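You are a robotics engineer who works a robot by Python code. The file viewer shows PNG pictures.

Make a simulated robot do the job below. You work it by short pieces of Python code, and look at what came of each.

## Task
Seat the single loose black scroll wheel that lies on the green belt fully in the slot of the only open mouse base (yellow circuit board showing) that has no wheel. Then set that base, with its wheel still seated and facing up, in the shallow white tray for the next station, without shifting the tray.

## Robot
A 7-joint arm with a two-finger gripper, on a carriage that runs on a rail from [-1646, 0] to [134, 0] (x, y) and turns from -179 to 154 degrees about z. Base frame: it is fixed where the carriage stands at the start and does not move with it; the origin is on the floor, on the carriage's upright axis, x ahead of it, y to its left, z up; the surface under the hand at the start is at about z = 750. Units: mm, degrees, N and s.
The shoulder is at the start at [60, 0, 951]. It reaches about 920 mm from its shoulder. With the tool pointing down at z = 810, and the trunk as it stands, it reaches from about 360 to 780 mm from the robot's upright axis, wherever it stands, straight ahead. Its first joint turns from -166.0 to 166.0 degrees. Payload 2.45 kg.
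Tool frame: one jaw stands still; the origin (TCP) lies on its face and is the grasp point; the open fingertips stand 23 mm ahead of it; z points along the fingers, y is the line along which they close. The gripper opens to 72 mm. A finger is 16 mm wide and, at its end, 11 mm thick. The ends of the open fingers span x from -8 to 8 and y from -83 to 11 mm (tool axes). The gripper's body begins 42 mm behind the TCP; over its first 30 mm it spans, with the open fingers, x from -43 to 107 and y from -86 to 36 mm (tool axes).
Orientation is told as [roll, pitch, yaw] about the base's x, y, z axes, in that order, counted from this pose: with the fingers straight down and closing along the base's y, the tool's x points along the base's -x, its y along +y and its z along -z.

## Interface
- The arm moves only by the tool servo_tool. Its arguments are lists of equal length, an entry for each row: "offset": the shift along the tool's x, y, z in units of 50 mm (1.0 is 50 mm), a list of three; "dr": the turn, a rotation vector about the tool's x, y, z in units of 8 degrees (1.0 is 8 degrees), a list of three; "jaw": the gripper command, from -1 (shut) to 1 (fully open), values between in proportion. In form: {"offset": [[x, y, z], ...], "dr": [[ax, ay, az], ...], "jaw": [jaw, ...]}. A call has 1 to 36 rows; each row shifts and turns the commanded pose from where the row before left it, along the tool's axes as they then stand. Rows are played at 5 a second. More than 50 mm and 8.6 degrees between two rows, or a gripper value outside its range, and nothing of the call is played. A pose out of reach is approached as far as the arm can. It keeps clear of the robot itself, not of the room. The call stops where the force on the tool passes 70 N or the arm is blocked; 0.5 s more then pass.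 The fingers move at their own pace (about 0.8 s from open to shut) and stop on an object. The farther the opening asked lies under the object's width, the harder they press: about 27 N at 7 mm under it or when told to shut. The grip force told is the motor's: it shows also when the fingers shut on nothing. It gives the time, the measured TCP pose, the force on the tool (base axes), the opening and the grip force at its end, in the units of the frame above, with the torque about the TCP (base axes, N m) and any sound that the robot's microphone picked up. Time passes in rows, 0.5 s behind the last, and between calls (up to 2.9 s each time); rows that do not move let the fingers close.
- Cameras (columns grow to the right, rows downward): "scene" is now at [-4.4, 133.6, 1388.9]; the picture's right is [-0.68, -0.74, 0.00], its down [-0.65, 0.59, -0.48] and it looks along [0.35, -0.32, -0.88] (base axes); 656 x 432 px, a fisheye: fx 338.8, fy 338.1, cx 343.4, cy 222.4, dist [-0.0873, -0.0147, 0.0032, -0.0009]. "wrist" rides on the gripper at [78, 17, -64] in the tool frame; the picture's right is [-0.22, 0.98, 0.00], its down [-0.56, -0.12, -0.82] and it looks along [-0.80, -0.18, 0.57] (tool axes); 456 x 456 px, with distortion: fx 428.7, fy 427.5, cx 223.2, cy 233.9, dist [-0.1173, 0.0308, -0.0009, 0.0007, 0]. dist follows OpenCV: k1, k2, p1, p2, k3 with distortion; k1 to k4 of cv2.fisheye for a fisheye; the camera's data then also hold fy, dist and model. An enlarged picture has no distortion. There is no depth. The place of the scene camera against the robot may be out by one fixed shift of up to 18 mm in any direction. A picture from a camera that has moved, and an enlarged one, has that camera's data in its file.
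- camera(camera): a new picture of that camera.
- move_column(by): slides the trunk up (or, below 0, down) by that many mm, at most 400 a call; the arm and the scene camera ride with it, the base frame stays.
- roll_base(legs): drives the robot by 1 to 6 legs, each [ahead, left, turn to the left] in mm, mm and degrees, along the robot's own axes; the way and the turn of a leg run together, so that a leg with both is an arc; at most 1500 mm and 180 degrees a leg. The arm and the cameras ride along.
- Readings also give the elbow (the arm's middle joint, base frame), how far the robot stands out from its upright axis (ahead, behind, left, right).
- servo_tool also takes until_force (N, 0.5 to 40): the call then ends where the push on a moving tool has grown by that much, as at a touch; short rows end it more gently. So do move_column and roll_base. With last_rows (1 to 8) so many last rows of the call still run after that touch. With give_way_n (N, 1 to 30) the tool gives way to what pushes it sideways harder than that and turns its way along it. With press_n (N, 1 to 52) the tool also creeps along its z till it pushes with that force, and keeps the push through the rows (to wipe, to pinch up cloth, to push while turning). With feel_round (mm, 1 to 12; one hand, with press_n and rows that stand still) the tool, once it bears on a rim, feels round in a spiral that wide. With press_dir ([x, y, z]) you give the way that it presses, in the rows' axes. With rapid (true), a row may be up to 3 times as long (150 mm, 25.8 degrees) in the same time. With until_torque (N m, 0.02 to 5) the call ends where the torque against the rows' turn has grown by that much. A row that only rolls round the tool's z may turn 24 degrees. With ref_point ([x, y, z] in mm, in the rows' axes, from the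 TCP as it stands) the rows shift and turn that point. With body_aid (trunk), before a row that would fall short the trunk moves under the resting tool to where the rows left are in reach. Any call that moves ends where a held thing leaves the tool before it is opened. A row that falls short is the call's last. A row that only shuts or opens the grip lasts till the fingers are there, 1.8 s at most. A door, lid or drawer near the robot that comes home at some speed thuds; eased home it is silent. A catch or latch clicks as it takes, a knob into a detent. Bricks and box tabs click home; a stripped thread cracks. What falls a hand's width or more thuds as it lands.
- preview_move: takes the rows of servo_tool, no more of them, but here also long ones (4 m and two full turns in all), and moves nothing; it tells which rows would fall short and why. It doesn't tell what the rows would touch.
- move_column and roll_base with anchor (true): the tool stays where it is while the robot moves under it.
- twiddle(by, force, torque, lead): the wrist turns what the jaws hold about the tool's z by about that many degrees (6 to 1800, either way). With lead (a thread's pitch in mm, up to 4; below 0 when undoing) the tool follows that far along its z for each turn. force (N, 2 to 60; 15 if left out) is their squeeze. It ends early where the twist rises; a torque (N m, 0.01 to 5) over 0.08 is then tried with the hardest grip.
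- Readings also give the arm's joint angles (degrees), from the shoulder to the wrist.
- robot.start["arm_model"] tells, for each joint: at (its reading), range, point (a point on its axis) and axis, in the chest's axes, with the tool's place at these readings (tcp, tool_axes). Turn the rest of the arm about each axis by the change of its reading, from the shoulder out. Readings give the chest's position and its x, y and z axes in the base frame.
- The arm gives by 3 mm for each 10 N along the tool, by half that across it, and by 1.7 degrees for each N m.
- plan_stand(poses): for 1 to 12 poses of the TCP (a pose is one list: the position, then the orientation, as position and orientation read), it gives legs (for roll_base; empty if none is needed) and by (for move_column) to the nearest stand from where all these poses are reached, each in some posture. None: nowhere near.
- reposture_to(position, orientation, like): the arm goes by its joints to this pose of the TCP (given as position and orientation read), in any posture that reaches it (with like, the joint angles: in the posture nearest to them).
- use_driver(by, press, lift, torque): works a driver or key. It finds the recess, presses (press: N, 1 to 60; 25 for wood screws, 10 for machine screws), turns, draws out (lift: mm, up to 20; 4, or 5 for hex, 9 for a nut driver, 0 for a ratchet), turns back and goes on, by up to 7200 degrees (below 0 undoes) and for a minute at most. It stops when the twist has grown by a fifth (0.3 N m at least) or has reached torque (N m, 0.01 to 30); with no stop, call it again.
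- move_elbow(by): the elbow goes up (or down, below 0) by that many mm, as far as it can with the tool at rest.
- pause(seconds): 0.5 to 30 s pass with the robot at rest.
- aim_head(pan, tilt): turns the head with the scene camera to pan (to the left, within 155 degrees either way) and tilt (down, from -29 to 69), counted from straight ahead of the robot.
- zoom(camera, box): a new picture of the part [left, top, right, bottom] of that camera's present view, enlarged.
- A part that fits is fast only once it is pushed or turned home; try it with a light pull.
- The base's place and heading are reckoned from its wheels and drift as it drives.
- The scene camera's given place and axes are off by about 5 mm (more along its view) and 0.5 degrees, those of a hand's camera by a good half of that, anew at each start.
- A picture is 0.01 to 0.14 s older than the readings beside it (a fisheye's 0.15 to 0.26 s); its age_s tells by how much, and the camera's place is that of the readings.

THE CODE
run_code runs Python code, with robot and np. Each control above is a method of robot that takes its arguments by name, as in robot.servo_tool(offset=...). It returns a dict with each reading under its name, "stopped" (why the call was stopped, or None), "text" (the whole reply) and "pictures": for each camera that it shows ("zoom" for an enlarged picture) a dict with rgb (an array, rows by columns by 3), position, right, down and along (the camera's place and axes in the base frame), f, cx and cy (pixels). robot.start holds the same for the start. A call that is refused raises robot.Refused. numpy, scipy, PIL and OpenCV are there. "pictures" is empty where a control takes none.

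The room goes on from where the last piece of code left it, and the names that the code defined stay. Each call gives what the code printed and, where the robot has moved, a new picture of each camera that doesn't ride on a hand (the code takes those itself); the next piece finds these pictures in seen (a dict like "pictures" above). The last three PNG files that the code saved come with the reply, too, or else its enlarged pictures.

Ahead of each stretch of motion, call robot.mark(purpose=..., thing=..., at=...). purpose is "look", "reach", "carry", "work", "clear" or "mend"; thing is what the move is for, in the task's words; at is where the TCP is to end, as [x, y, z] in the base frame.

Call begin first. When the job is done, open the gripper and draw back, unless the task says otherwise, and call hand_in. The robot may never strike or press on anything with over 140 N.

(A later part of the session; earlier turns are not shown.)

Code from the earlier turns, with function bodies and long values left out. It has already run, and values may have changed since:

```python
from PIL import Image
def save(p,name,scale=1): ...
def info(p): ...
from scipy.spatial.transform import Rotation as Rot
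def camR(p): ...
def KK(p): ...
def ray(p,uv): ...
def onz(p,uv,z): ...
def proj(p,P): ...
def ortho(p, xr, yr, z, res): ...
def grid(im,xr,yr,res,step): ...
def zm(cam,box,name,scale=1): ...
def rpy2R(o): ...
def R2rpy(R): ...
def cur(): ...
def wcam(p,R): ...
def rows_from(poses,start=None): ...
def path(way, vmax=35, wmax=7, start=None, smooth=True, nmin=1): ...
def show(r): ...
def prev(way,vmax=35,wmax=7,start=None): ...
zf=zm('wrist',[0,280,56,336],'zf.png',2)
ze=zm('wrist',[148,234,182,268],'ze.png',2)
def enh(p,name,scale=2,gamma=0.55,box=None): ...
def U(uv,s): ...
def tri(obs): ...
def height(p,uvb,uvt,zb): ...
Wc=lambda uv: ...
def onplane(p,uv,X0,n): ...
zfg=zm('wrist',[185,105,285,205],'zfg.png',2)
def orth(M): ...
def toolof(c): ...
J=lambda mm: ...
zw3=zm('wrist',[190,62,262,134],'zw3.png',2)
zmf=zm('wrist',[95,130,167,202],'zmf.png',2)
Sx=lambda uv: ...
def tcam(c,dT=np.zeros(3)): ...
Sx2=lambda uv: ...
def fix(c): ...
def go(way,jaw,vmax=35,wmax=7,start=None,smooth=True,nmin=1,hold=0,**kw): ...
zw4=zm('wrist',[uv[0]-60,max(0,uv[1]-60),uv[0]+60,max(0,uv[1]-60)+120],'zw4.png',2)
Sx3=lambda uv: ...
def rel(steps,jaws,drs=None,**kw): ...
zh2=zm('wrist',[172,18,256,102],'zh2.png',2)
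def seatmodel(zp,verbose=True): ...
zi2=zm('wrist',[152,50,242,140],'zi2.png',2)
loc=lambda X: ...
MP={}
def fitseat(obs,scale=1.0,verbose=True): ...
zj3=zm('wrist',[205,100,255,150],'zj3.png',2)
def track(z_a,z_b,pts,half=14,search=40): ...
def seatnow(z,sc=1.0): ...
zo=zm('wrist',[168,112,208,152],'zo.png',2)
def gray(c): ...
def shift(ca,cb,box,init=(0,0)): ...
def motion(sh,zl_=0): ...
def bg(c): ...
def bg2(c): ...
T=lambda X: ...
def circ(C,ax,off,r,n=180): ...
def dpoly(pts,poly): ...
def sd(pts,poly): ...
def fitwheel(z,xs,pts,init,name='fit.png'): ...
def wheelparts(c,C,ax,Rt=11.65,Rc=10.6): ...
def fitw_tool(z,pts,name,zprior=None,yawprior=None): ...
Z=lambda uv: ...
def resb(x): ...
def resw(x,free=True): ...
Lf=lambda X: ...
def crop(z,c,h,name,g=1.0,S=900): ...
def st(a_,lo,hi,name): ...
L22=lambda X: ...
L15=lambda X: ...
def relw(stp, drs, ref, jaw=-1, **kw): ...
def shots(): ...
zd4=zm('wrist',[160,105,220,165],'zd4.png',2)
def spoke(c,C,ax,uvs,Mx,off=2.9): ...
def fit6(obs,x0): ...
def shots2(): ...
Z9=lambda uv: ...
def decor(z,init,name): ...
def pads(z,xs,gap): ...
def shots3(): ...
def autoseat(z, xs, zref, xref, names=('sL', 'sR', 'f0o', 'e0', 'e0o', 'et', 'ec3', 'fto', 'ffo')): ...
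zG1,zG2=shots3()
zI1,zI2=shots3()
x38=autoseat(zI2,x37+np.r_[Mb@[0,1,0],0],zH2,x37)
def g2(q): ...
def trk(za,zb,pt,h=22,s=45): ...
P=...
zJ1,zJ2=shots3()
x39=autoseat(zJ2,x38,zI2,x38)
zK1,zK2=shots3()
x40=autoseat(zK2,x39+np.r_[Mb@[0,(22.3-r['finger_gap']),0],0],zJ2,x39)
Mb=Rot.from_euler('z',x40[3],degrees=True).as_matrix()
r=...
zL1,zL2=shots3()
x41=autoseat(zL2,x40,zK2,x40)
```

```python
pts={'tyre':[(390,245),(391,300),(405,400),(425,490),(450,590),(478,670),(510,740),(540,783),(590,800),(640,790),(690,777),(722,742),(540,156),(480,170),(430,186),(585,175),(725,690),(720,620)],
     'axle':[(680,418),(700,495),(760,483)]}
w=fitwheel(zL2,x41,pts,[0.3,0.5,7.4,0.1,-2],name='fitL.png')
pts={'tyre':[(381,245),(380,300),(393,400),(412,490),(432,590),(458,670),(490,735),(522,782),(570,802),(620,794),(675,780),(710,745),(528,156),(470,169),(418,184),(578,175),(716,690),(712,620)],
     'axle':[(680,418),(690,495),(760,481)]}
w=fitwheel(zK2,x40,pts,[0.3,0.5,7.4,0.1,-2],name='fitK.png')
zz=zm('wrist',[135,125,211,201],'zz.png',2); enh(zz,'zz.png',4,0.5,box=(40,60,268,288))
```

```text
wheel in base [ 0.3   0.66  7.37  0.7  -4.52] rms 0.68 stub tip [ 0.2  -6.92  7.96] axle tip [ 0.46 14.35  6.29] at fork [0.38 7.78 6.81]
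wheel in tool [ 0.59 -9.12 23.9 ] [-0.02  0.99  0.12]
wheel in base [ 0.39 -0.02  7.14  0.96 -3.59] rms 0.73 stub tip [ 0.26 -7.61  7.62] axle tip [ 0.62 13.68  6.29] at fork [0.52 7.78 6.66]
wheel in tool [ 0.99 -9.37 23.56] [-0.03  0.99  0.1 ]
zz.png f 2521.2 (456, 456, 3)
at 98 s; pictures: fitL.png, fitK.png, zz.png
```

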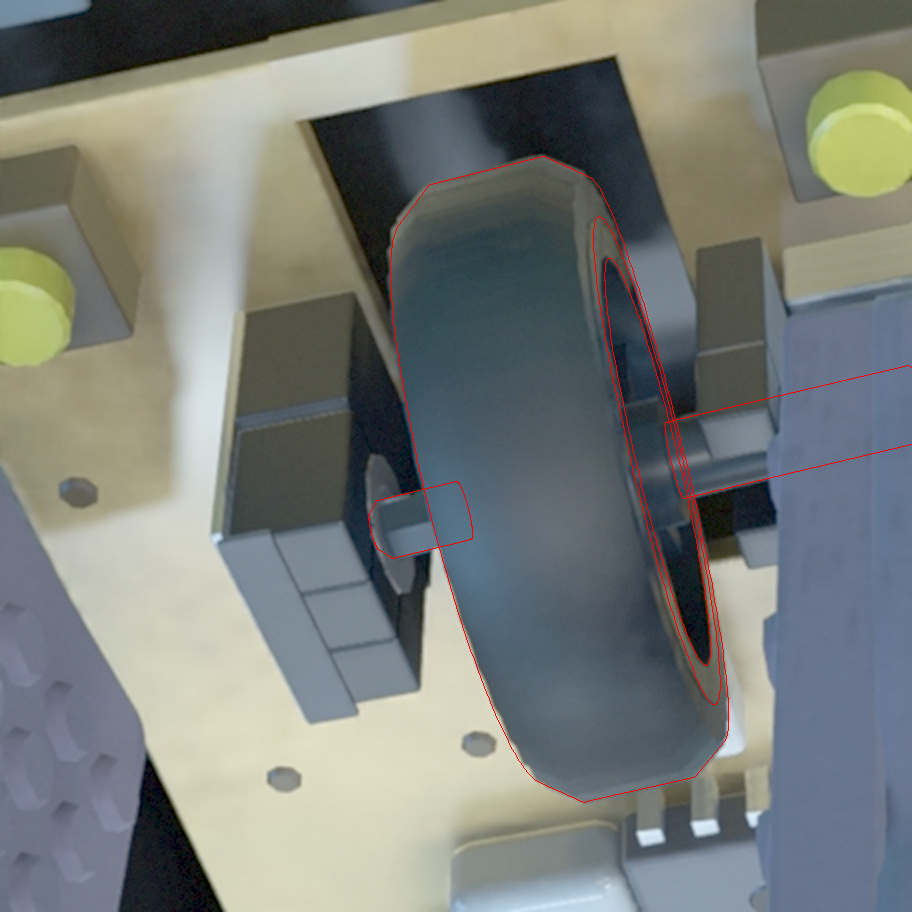

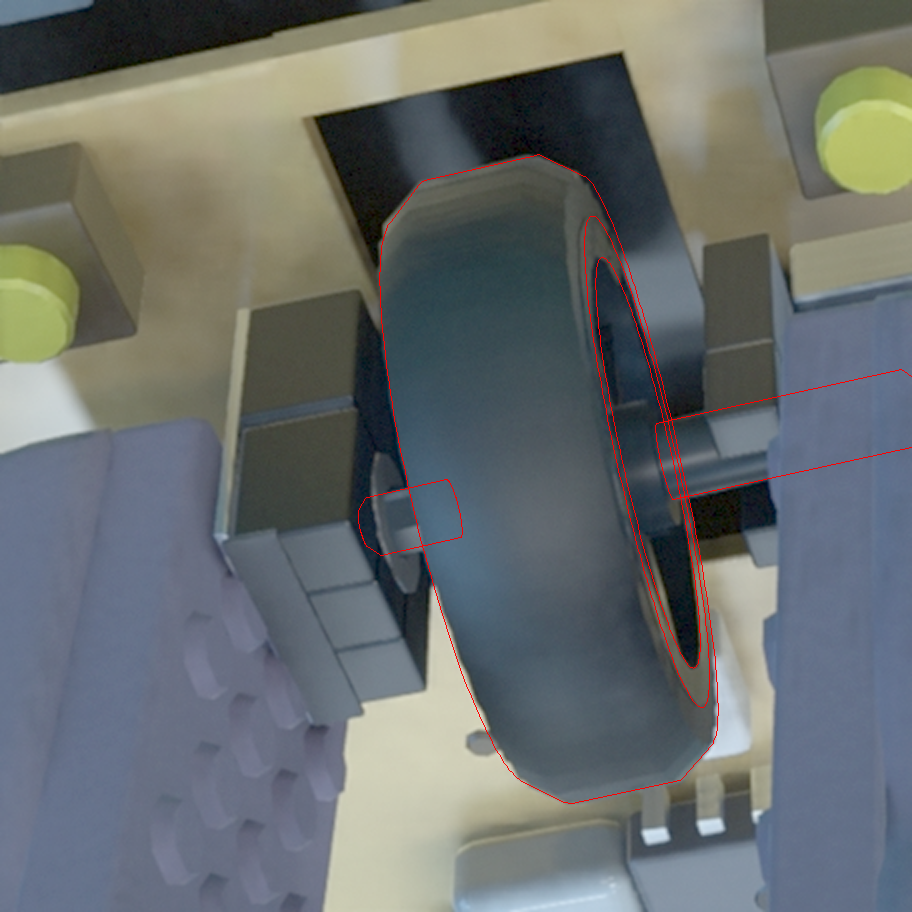

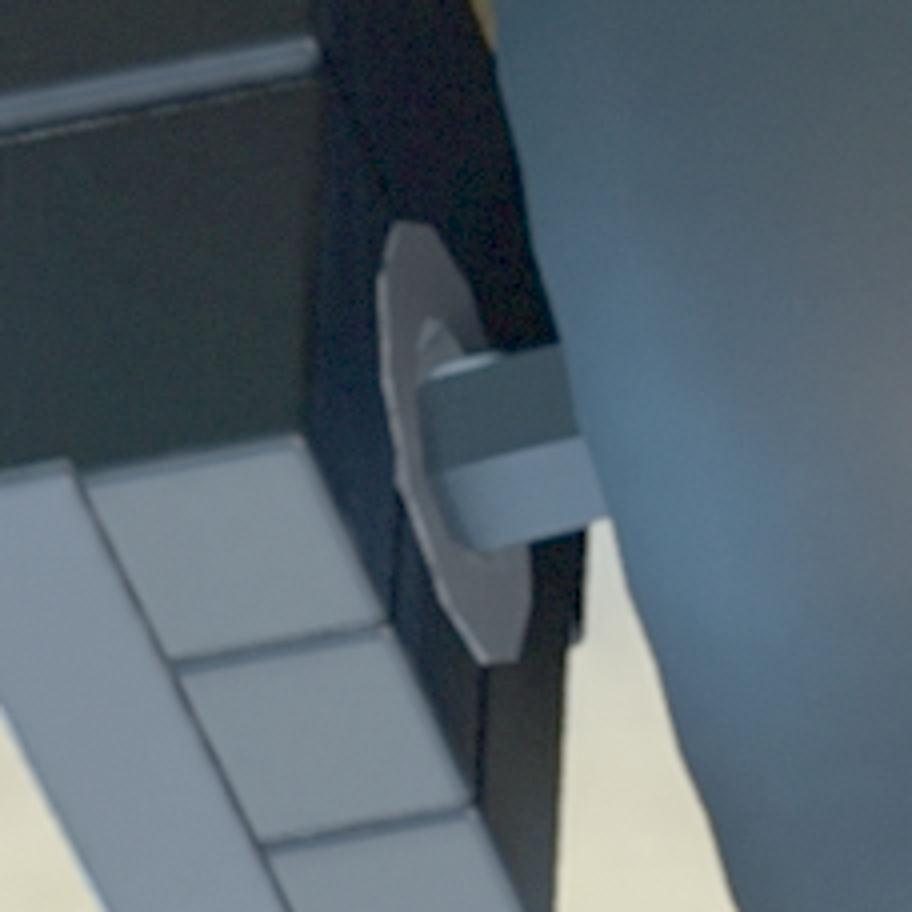

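```python
s1=zm('scene',[390,52,426,88],'s1.png',2); enh(s1,'s1.png',2,0.6)
s2=zm('scene',[422,44,460,82],'s2.png',2); enh(s2,'s2.png',2,0.6)
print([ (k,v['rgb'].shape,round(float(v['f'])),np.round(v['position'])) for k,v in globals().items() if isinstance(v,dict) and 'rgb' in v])
```

```text
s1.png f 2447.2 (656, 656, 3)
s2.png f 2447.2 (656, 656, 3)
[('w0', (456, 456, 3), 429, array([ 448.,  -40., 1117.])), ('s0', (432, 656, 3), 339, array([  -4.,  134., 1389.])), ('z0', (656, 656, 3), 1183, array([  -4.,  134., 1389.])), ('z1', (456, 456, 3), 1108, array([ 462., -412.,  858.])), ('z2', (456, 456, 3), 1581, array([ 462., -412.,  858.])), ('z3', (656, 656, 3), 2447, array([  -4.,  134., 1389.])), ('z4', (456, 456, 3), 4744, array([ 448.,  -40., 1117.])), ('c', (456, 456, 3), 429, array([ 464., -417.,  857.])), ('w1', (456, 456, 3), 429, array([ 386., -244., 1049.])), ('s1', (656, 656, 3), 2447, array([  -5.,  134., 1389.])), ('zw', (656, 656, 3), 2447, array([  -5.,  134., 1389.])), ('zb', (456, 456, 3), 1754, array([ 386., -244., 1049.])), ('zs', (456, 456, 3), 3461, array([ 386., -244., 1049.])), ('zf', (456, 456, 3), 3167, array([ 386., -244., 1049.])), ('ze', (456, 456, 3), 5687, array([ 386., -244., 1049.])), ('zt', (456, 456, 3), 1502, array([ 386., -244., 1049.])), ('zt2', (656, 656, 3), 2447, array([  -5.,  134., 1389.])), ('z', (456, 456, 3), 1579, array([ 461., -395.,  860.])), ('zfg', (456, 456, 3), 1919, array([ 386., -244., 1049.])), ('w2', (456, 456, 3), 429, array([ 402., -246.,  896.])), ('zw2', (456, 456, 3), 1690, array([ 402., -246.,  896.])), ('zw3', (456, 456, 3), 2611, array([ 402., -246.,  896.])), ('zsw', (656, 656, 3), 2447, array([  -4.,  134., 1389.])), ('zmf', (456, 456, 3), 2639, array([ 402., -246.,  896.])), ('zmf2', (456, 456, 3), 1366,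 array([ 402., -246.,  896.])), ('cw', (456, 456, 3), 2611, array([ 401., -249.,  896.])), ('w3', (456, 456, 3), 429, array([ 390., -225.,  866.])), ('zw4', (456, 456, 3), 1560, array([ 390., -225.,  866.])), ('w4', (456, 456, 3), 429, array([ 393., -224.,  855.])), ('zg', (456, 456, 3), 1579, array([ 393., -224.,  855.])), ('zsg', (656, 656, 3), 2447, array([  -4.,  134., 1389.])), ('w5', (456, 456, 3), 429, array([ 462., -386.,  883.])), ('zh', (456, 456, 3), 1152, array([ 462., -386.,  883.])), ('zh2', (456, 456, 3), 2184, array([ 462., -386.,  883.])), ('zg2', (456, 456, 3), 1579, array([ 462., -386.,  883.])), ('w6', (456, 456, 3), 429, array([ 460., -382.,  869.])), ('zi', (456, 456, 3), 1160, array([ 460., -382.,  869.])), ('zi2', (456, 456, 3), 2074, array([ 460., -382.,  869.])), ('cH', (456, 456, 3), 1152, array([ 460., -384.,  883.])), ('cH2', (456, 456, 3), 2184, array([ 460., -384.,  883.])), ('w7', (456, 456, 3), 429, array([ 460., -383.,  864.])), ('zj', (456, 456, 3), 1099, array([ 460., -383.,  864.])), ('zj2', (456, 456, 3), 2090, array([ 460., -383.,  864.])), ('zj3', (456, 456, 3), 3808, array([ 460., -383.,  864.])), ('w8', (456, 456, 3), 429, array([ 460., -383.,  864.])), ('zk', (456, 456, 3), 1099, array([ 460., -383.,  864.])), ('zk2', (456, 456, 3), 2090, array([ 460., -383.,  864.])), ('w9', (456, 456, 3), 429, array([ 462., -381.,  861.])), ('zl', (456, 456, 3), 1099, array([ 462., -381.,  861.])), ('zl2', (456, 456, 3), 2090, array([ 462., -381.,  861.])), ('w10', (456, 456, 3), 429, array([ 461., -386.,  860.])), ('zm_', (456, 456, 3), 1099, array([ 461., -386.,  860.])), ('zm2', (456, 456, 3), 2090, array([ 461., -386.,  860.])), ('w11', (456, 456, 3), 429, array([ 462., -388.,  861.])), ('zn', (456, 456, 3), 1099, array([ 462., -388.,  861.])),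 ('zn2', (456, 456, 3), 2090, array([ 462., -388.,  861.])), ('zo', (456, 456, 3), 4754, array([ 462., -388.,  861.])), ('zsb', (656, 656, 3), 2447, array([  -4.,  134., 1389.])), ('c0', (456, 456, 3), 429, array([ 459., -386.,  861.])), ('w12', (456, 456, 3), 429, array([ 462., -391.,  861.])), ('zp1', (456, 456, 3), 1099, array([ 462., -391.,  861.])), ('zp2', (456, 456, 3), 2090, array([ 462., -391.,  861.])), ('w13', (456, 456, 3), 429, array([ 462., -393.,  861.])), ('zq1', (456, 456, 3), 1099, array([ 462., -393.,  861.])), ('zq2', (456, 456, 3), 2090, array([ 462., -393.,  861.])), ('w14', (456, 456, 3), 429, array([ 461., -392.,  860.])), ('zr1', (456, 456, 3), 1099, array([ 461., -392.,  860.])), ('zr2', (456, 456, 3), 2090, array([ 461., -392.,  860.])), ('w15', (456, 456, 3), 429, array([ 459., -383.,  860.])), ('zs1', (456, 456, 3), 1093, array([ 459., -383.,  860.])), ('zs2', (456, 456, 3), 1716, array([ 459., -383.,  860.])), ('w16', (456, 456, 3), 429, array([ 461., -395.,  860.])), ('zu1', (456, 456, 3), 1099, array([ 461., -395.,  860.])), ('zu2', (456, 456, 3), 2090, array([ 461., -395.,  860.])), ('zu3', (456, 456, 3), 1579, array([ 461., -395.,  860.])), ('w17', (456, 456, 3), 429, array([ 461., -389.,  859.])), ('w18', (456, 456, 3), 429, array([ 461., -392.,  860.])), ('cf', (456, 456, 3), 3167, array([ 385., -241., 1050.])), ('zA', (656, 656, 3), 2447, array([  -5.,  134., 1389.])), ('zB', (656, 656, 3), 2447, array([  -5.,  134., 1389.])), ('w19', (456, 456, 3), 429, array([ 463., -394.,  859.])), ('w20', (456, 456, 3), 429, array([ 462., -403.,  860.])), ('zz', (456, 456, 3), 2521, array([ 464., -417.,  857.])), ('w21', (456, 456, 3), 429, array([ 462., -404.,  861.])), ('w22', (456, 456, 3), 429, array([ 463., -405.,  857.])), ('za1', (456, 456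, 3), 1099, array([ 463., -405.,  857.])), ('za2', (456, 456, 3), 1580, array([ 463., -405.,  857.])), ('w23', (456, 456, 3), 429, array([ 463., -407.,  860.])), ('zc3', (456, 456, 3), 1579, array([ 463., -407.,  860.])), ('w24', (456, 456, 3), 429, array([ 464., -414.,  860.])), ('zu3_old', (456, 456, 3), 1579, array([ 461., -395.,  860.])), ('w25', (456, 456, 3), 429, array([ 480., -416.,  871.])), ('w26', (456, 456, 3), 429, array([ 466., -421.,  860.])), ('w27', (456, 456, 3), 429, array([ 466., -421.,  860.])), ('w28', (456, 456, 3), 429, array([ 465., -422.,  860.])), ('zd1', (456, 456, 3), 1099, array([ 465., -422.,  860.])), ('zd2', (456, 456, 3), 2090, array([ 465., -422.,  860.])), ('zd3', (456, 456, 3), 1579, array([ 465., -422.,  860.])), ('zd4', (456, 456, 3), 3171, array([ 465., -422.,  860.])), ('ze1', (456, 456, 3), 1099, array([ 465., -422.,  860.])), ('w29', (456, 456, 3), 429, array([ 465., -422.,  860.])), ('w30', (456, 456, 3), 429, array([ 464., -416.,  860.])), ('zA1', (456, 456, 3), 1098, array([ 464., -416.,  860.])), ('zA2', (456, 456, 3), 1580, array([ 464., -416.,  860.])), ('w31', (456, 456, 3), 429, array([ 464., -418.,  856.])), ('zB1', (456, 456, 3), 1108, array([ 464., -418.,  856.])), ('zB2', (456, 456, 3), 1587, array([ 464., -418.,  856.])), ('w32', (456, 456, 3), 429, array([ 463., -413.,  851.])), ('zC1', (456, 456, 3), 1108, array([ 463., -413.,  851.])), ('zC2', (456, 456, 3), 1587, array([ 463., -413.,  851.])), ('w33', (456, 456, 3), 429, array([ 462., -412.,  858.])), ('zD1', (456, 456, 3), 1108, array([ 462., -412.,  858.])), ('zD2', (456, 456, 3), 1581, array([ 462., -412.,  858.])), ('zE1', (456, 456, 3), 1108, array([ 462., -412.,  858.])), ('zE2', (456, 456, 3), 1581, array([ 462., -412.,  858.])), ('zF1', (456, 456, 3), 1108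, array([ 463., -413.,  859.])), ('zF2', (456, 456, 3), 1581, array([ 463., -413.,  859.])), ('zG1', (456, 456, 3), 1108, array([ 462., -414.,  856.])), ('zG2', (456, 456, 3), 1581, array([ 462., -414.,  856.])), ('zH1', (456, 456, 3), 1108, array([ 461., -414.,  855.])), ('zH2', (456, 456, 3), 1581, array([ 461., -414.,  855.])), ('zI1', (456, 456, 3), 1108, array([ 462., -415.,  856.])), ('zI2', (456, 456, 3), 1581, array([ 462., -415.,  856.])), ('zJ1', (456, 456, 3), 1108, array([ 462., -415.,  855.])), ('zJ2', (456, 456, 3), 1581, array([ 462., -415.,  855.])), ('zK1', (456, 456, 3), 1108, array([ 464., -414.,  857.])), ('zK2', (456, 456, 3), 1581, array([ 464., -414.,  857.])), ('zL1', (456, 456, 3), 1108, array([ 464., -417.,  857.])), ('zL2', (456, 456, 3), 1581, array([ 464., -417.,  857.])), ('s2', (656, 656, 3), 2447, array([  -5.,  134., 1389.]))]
at 98 s; pictures: s1.png, s2.png
```

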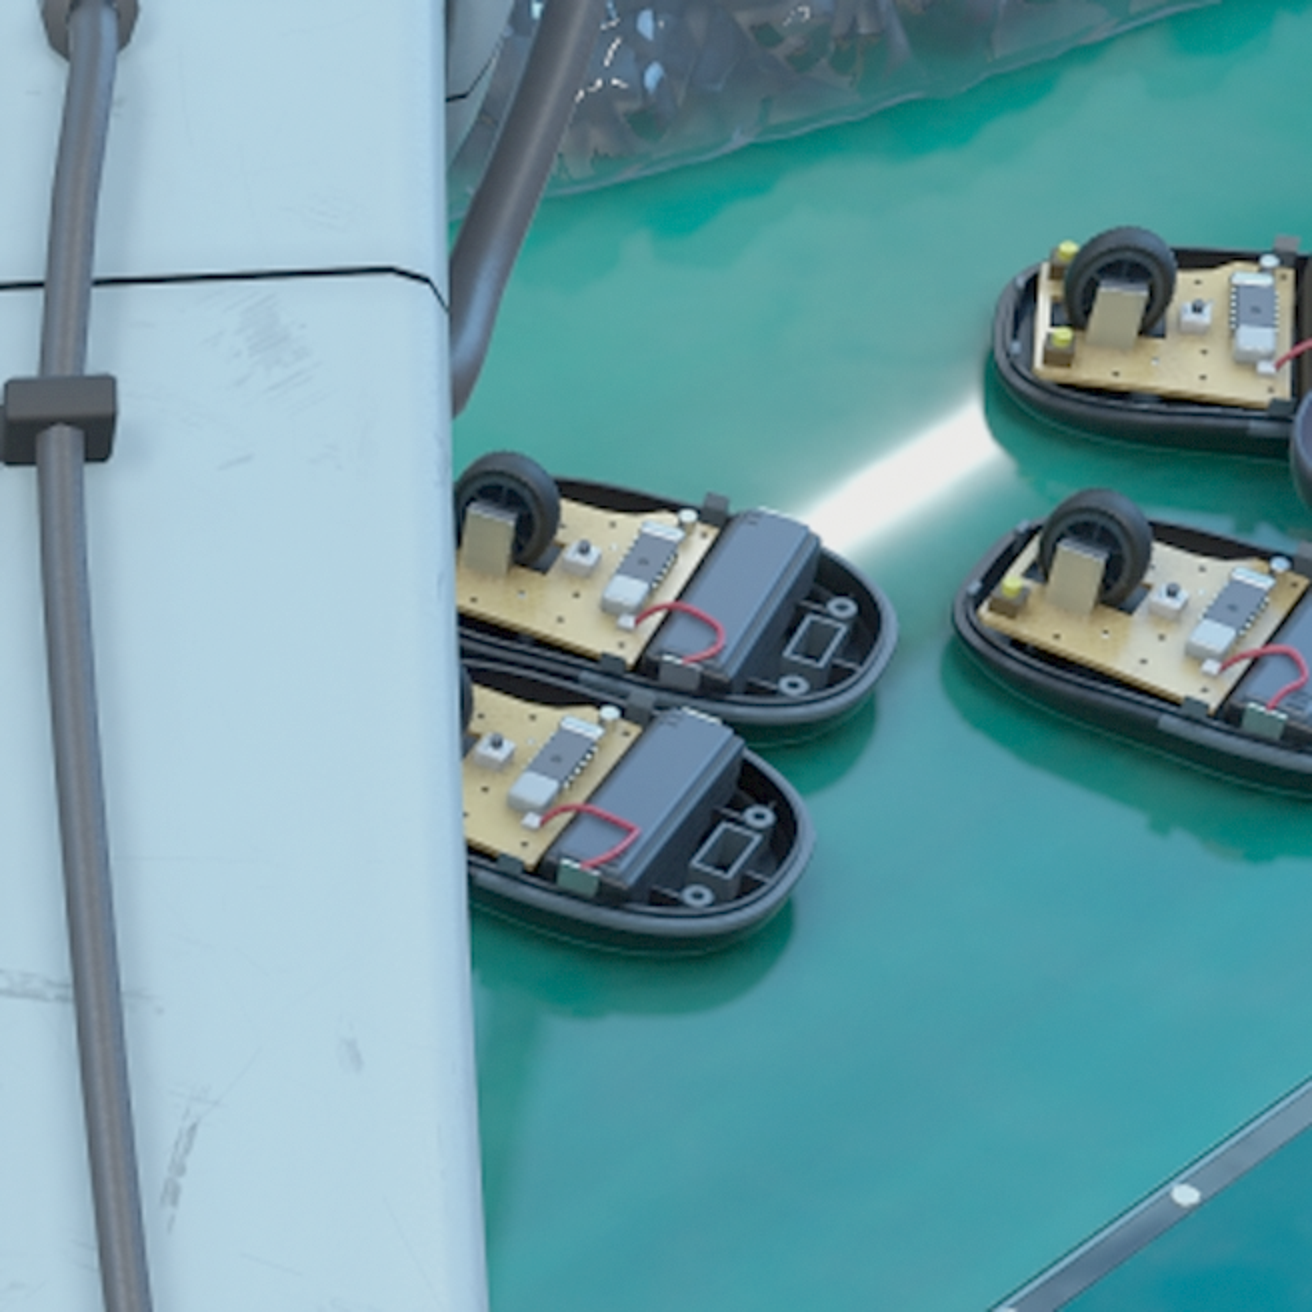

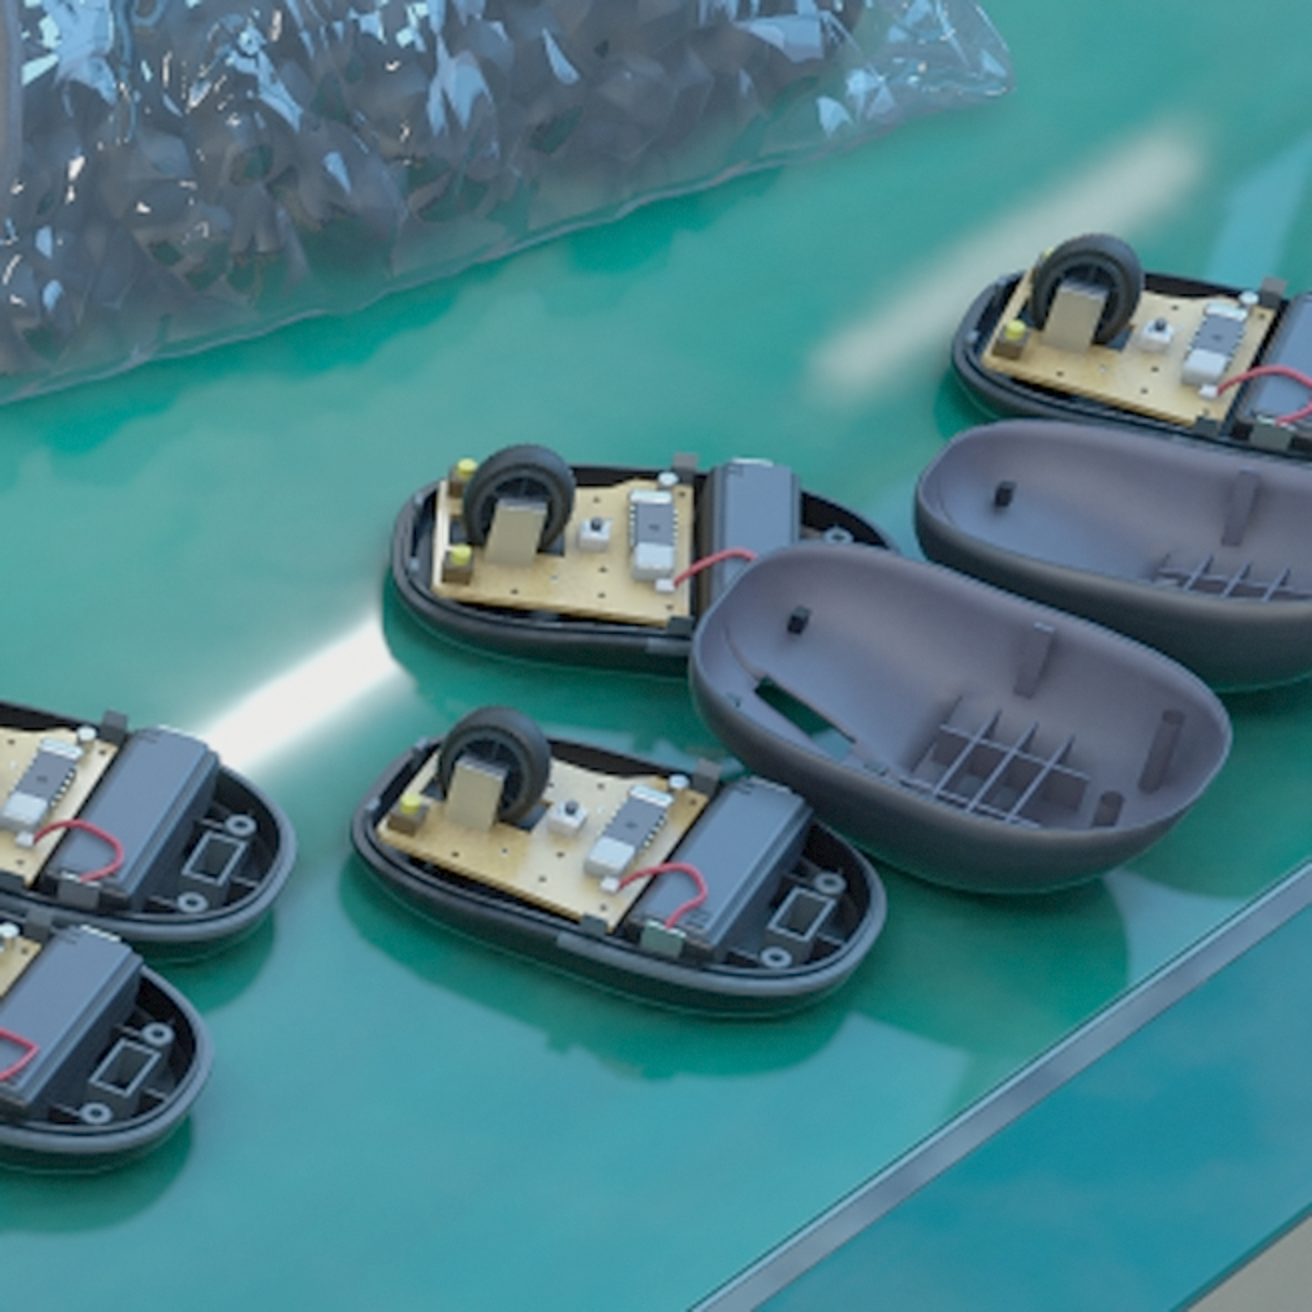

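```python
enh(zf,'a1.png',2.5,0.6); enh(ze,'a2.png',2,0.6); enh(zfg,'a3.png',2.5,0.6)
```

```text
at 98 s; pictures: a1.png, a2.png, a3.png
```

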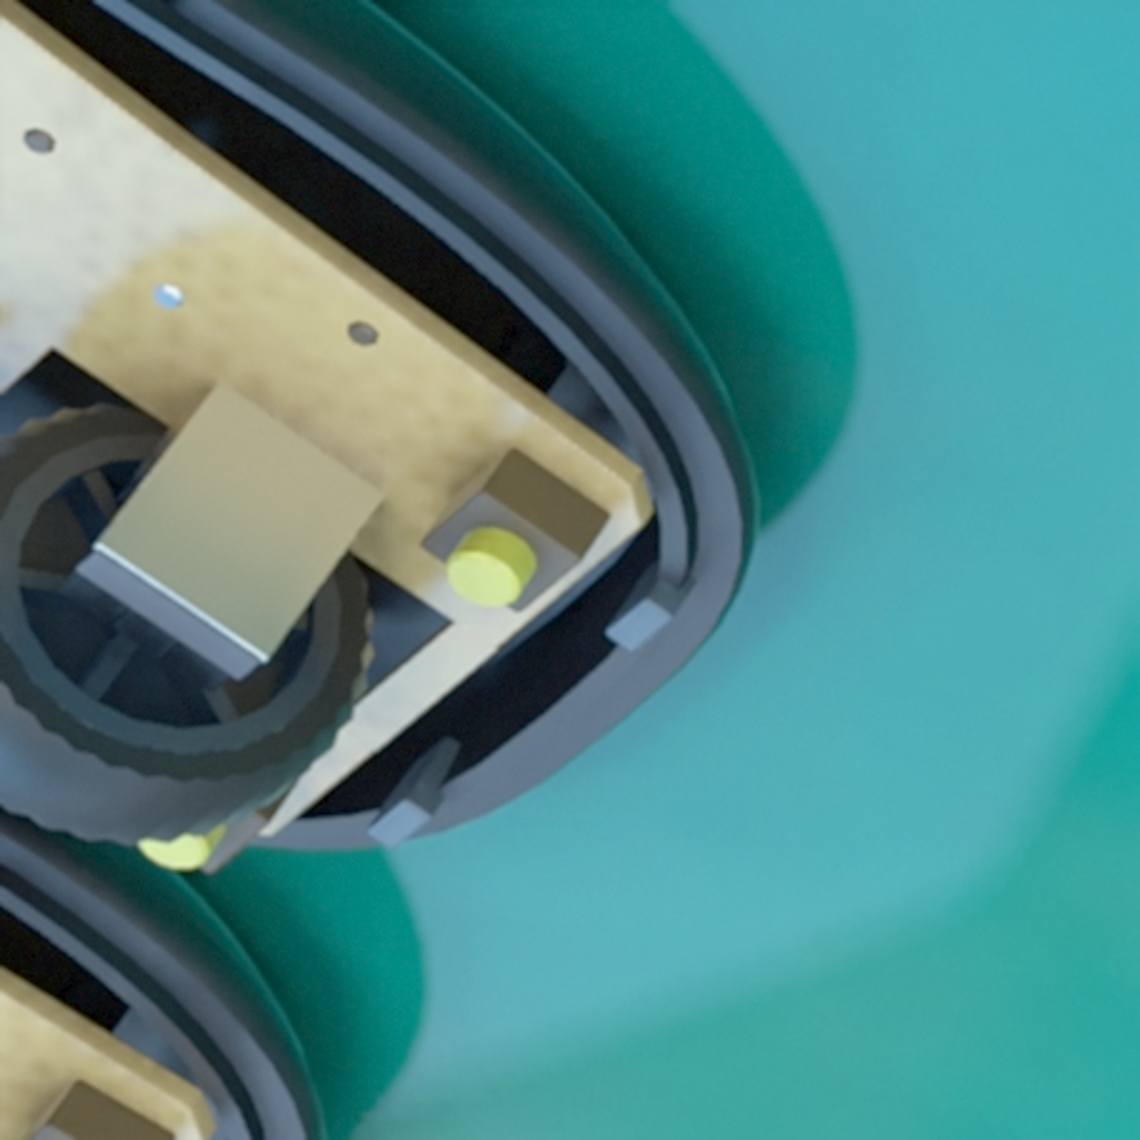

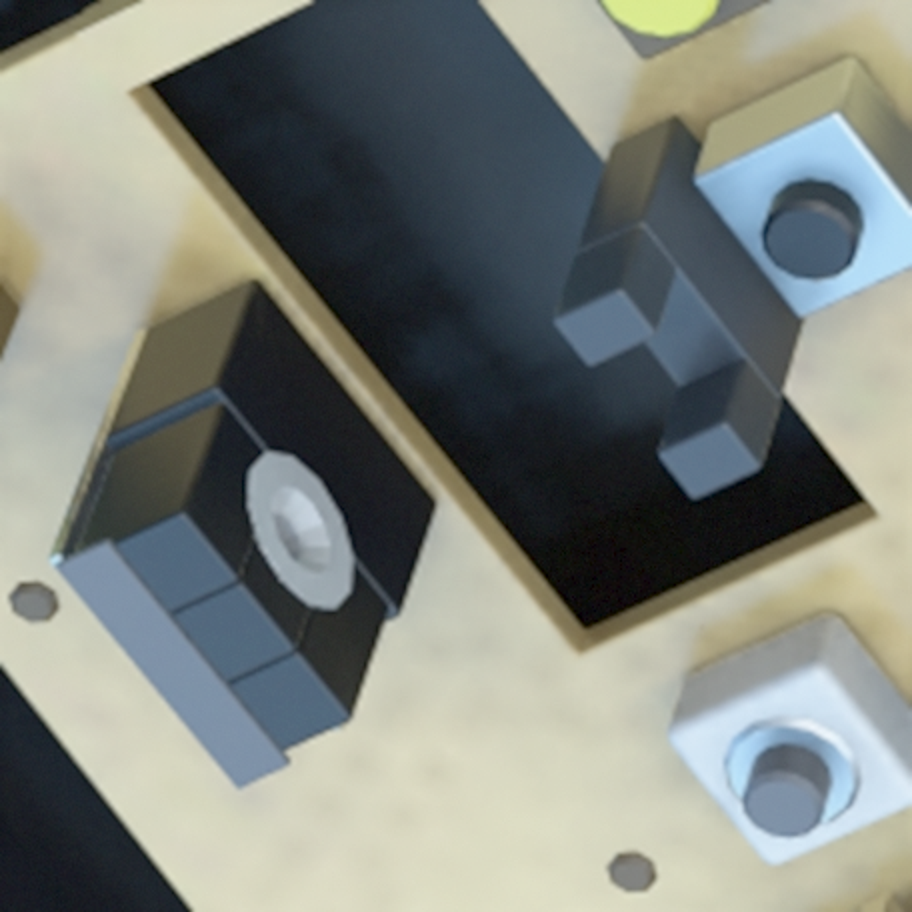

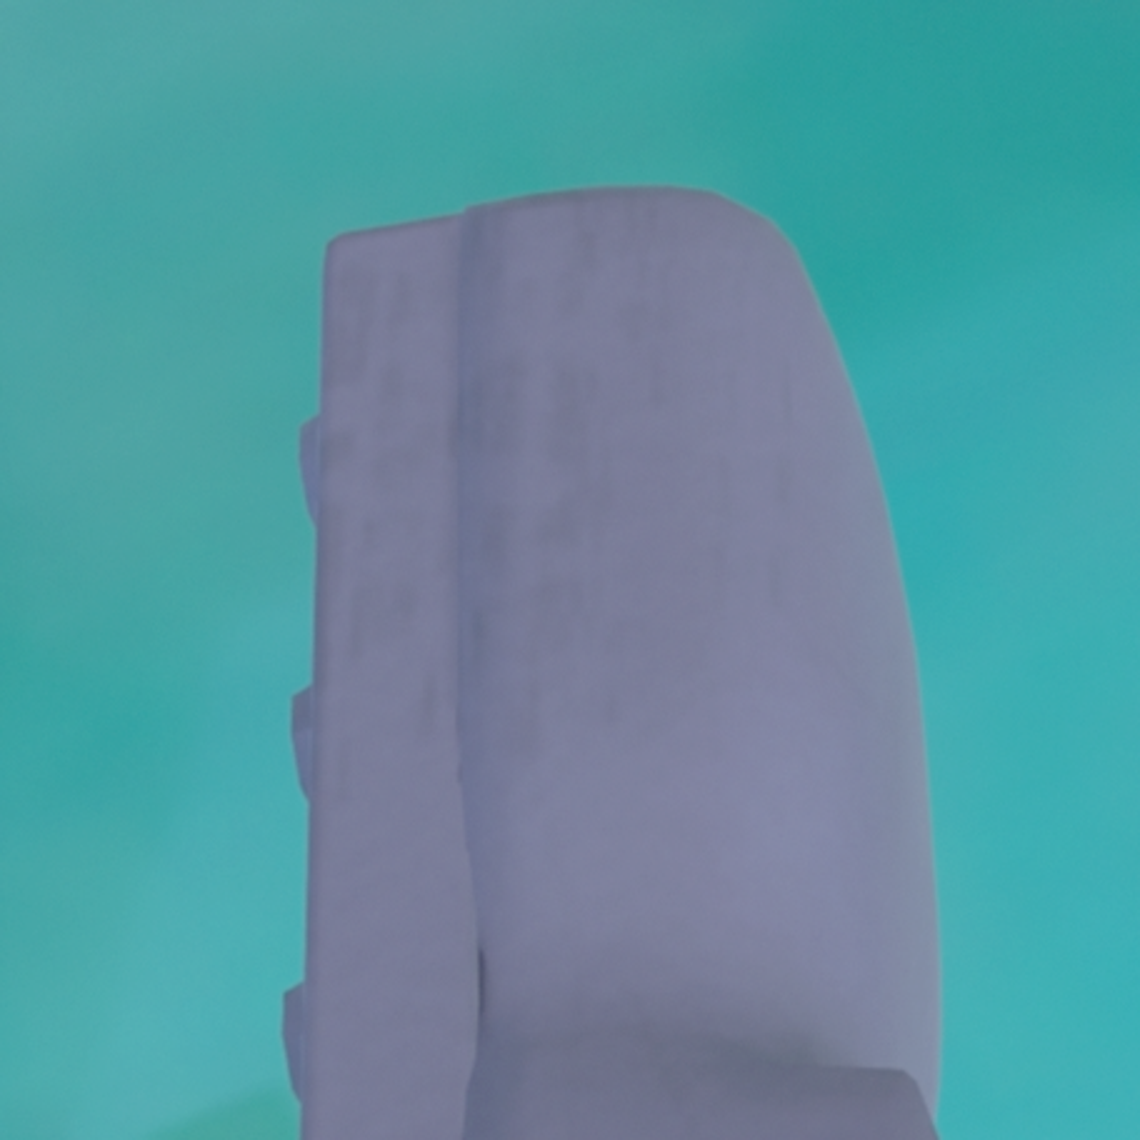

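```python
im=zf['rgb'][140:350,0:210].astype(float)
im=np.clip((im/90.)**0.6,0,1)*255
Image.fromarray(im.astype(np.uint8)).resize((1260,1260),Image.BICUBIC).save('a1.png')
enh(zw4,'a2.png',2,0.55); enh(zw3,'a3.png',2,0.55)
print(MP)
```

```text
{'holeL': array([  2.31, -20.45,   0.  ]), 'holeR': array([ 9.31, 10.68,  0.  ]), 'holeR2': array([18.37, 15.71,  0.  ]), 'cL': array([-12.86, -22.3 ,   0.  ]), 'cR': array([-13.01,  18.87,   0.  ]), 'sL': array([-12.31,  -5.88,   0.  ]), 'sR': array([-12.3 ,   5.88,   0.  ]), 'f0i': array([-3.43,  6.55,  0.  ]), 'f0o': array([-3.41,  9.01,  0.  ]), 'e0': array([-4.6 , -6.46,  0.  ]), 'e0o': array([ -4.71, -11.11,   0.  ]), 'ffi': array([-3.42,  6.5 ,  5.85]), 'ffo': array([-3.42,  9.03,  5.9 ]), 'fti': array([-3.42,  6.53,  9.42]), 'fto': array([-3.42,  9.01,  9.51]), 'ef': array([-4.66, -6.4 ,  6.13]), 'et': array([ -4.66, -11.15,  11.89]), 'eti': array([-4.07, -6.51, 11.89]), 'ec1': array([-1.21, -6.46, 11.99]), 'ec2': array([ 1.87, -6.46, 11.99]), 'ec3': array([ 4.68, -6.42, 11.99]), 'eb1': array([-1.19, -8.98, 11.99]), 'eb2': array([ 1.86, -9.  , 11.99]), 'hole3': array([ 20.43, -18.33,   0.  ])}
at 98 s; pictures: a1.png, a2.png, a3.png
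```

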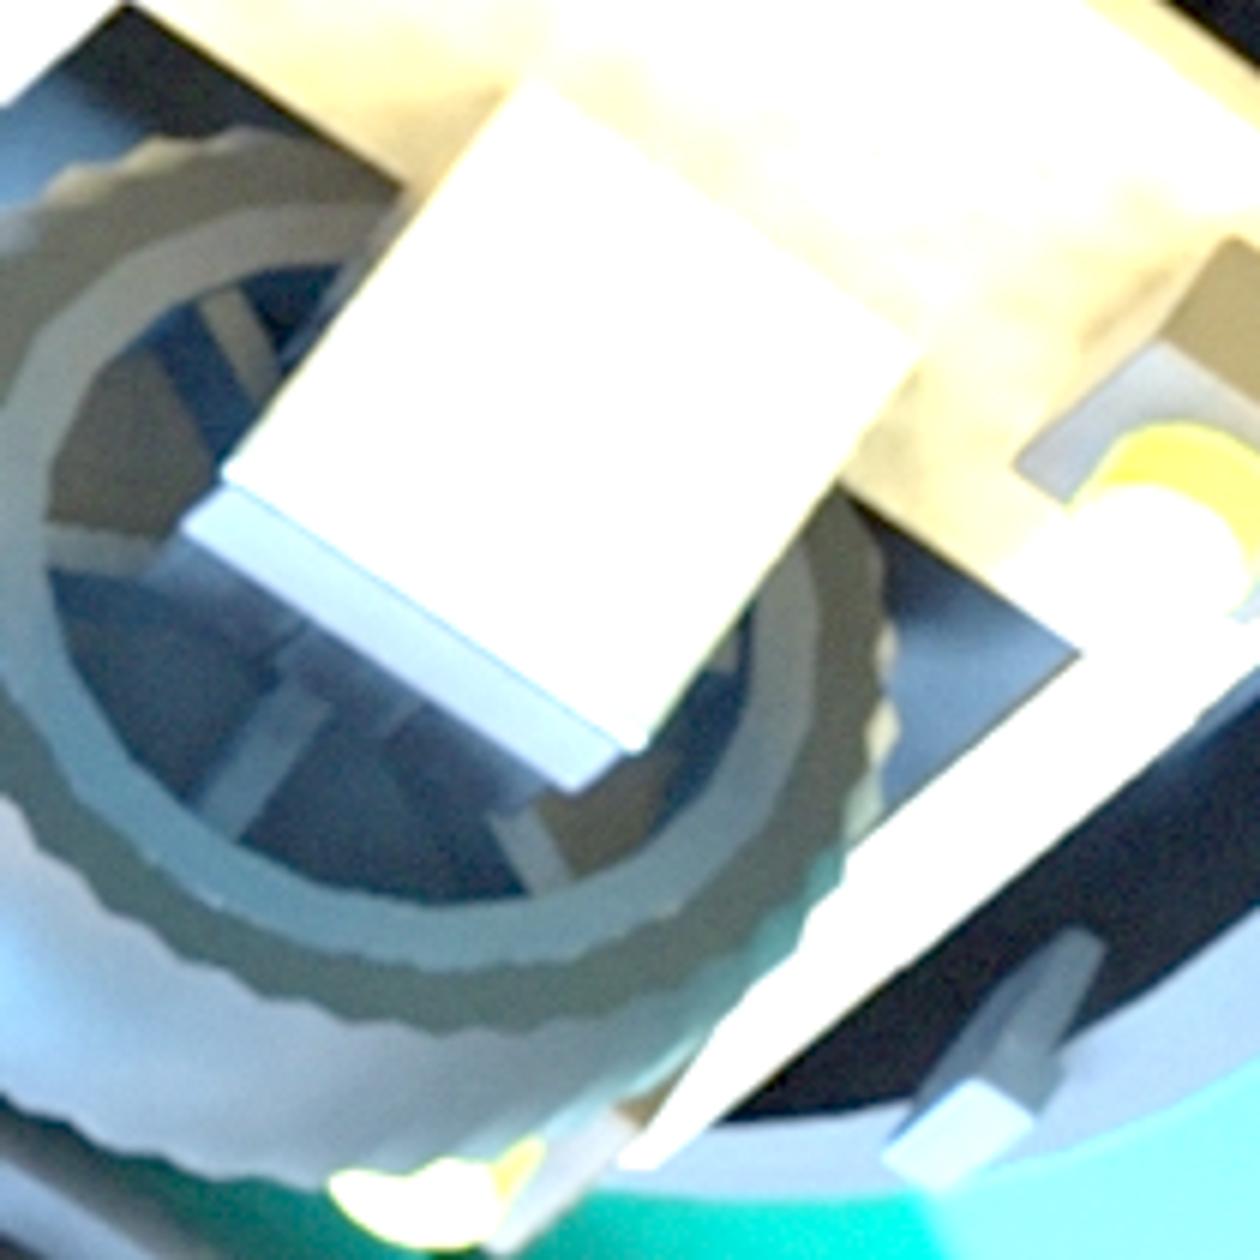

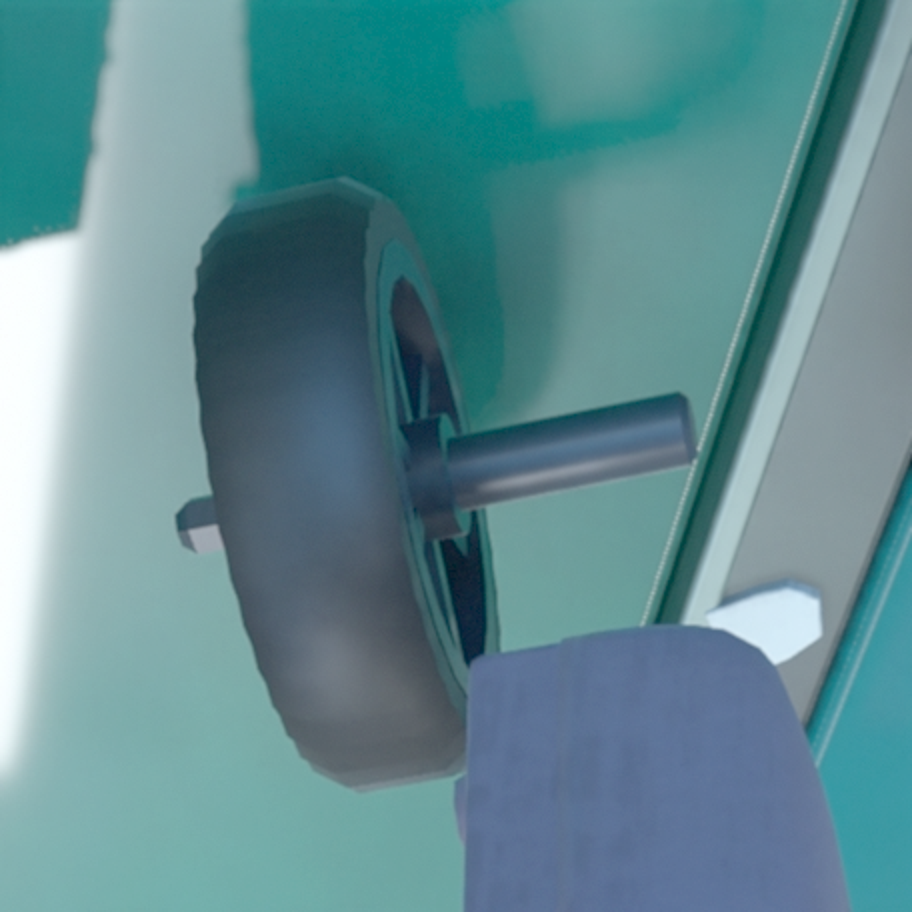

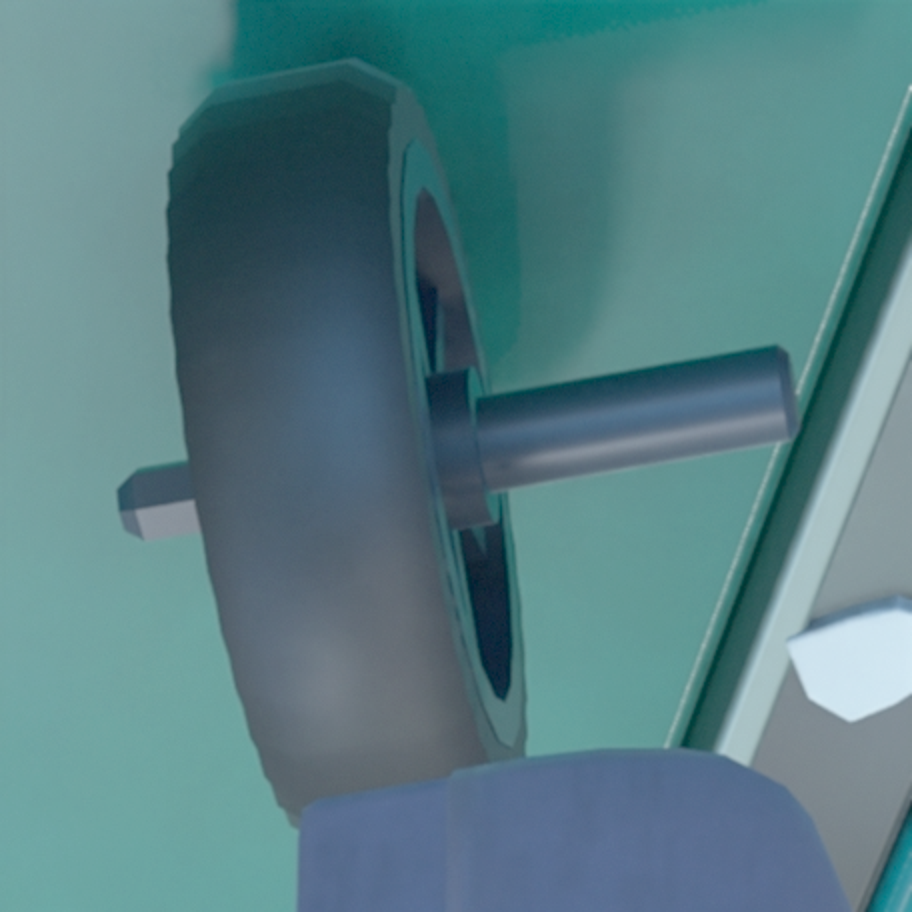

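```python
im=ze['rgb'][215:315,100:200].astype(float); im=np.clip((im-30)/(im.max()-30),0,1)*255
Image.fromarray(im.astype(np.uint8)).resize((900,900),Image.BICUBIC).save('a1.png')
ims=[(255*(q['rgb']/255.)**0.55).astype(np.uint8) for q in (zj3,zo,zd4,zh2,zi2,zmf)]
Image.fromarray(np.vstack([np.hstack(ims[:3]),np.hstack(ims[3:])])).save('a2.png')
```

```text
at 98 s; pictures: a1.png, a2.png
```

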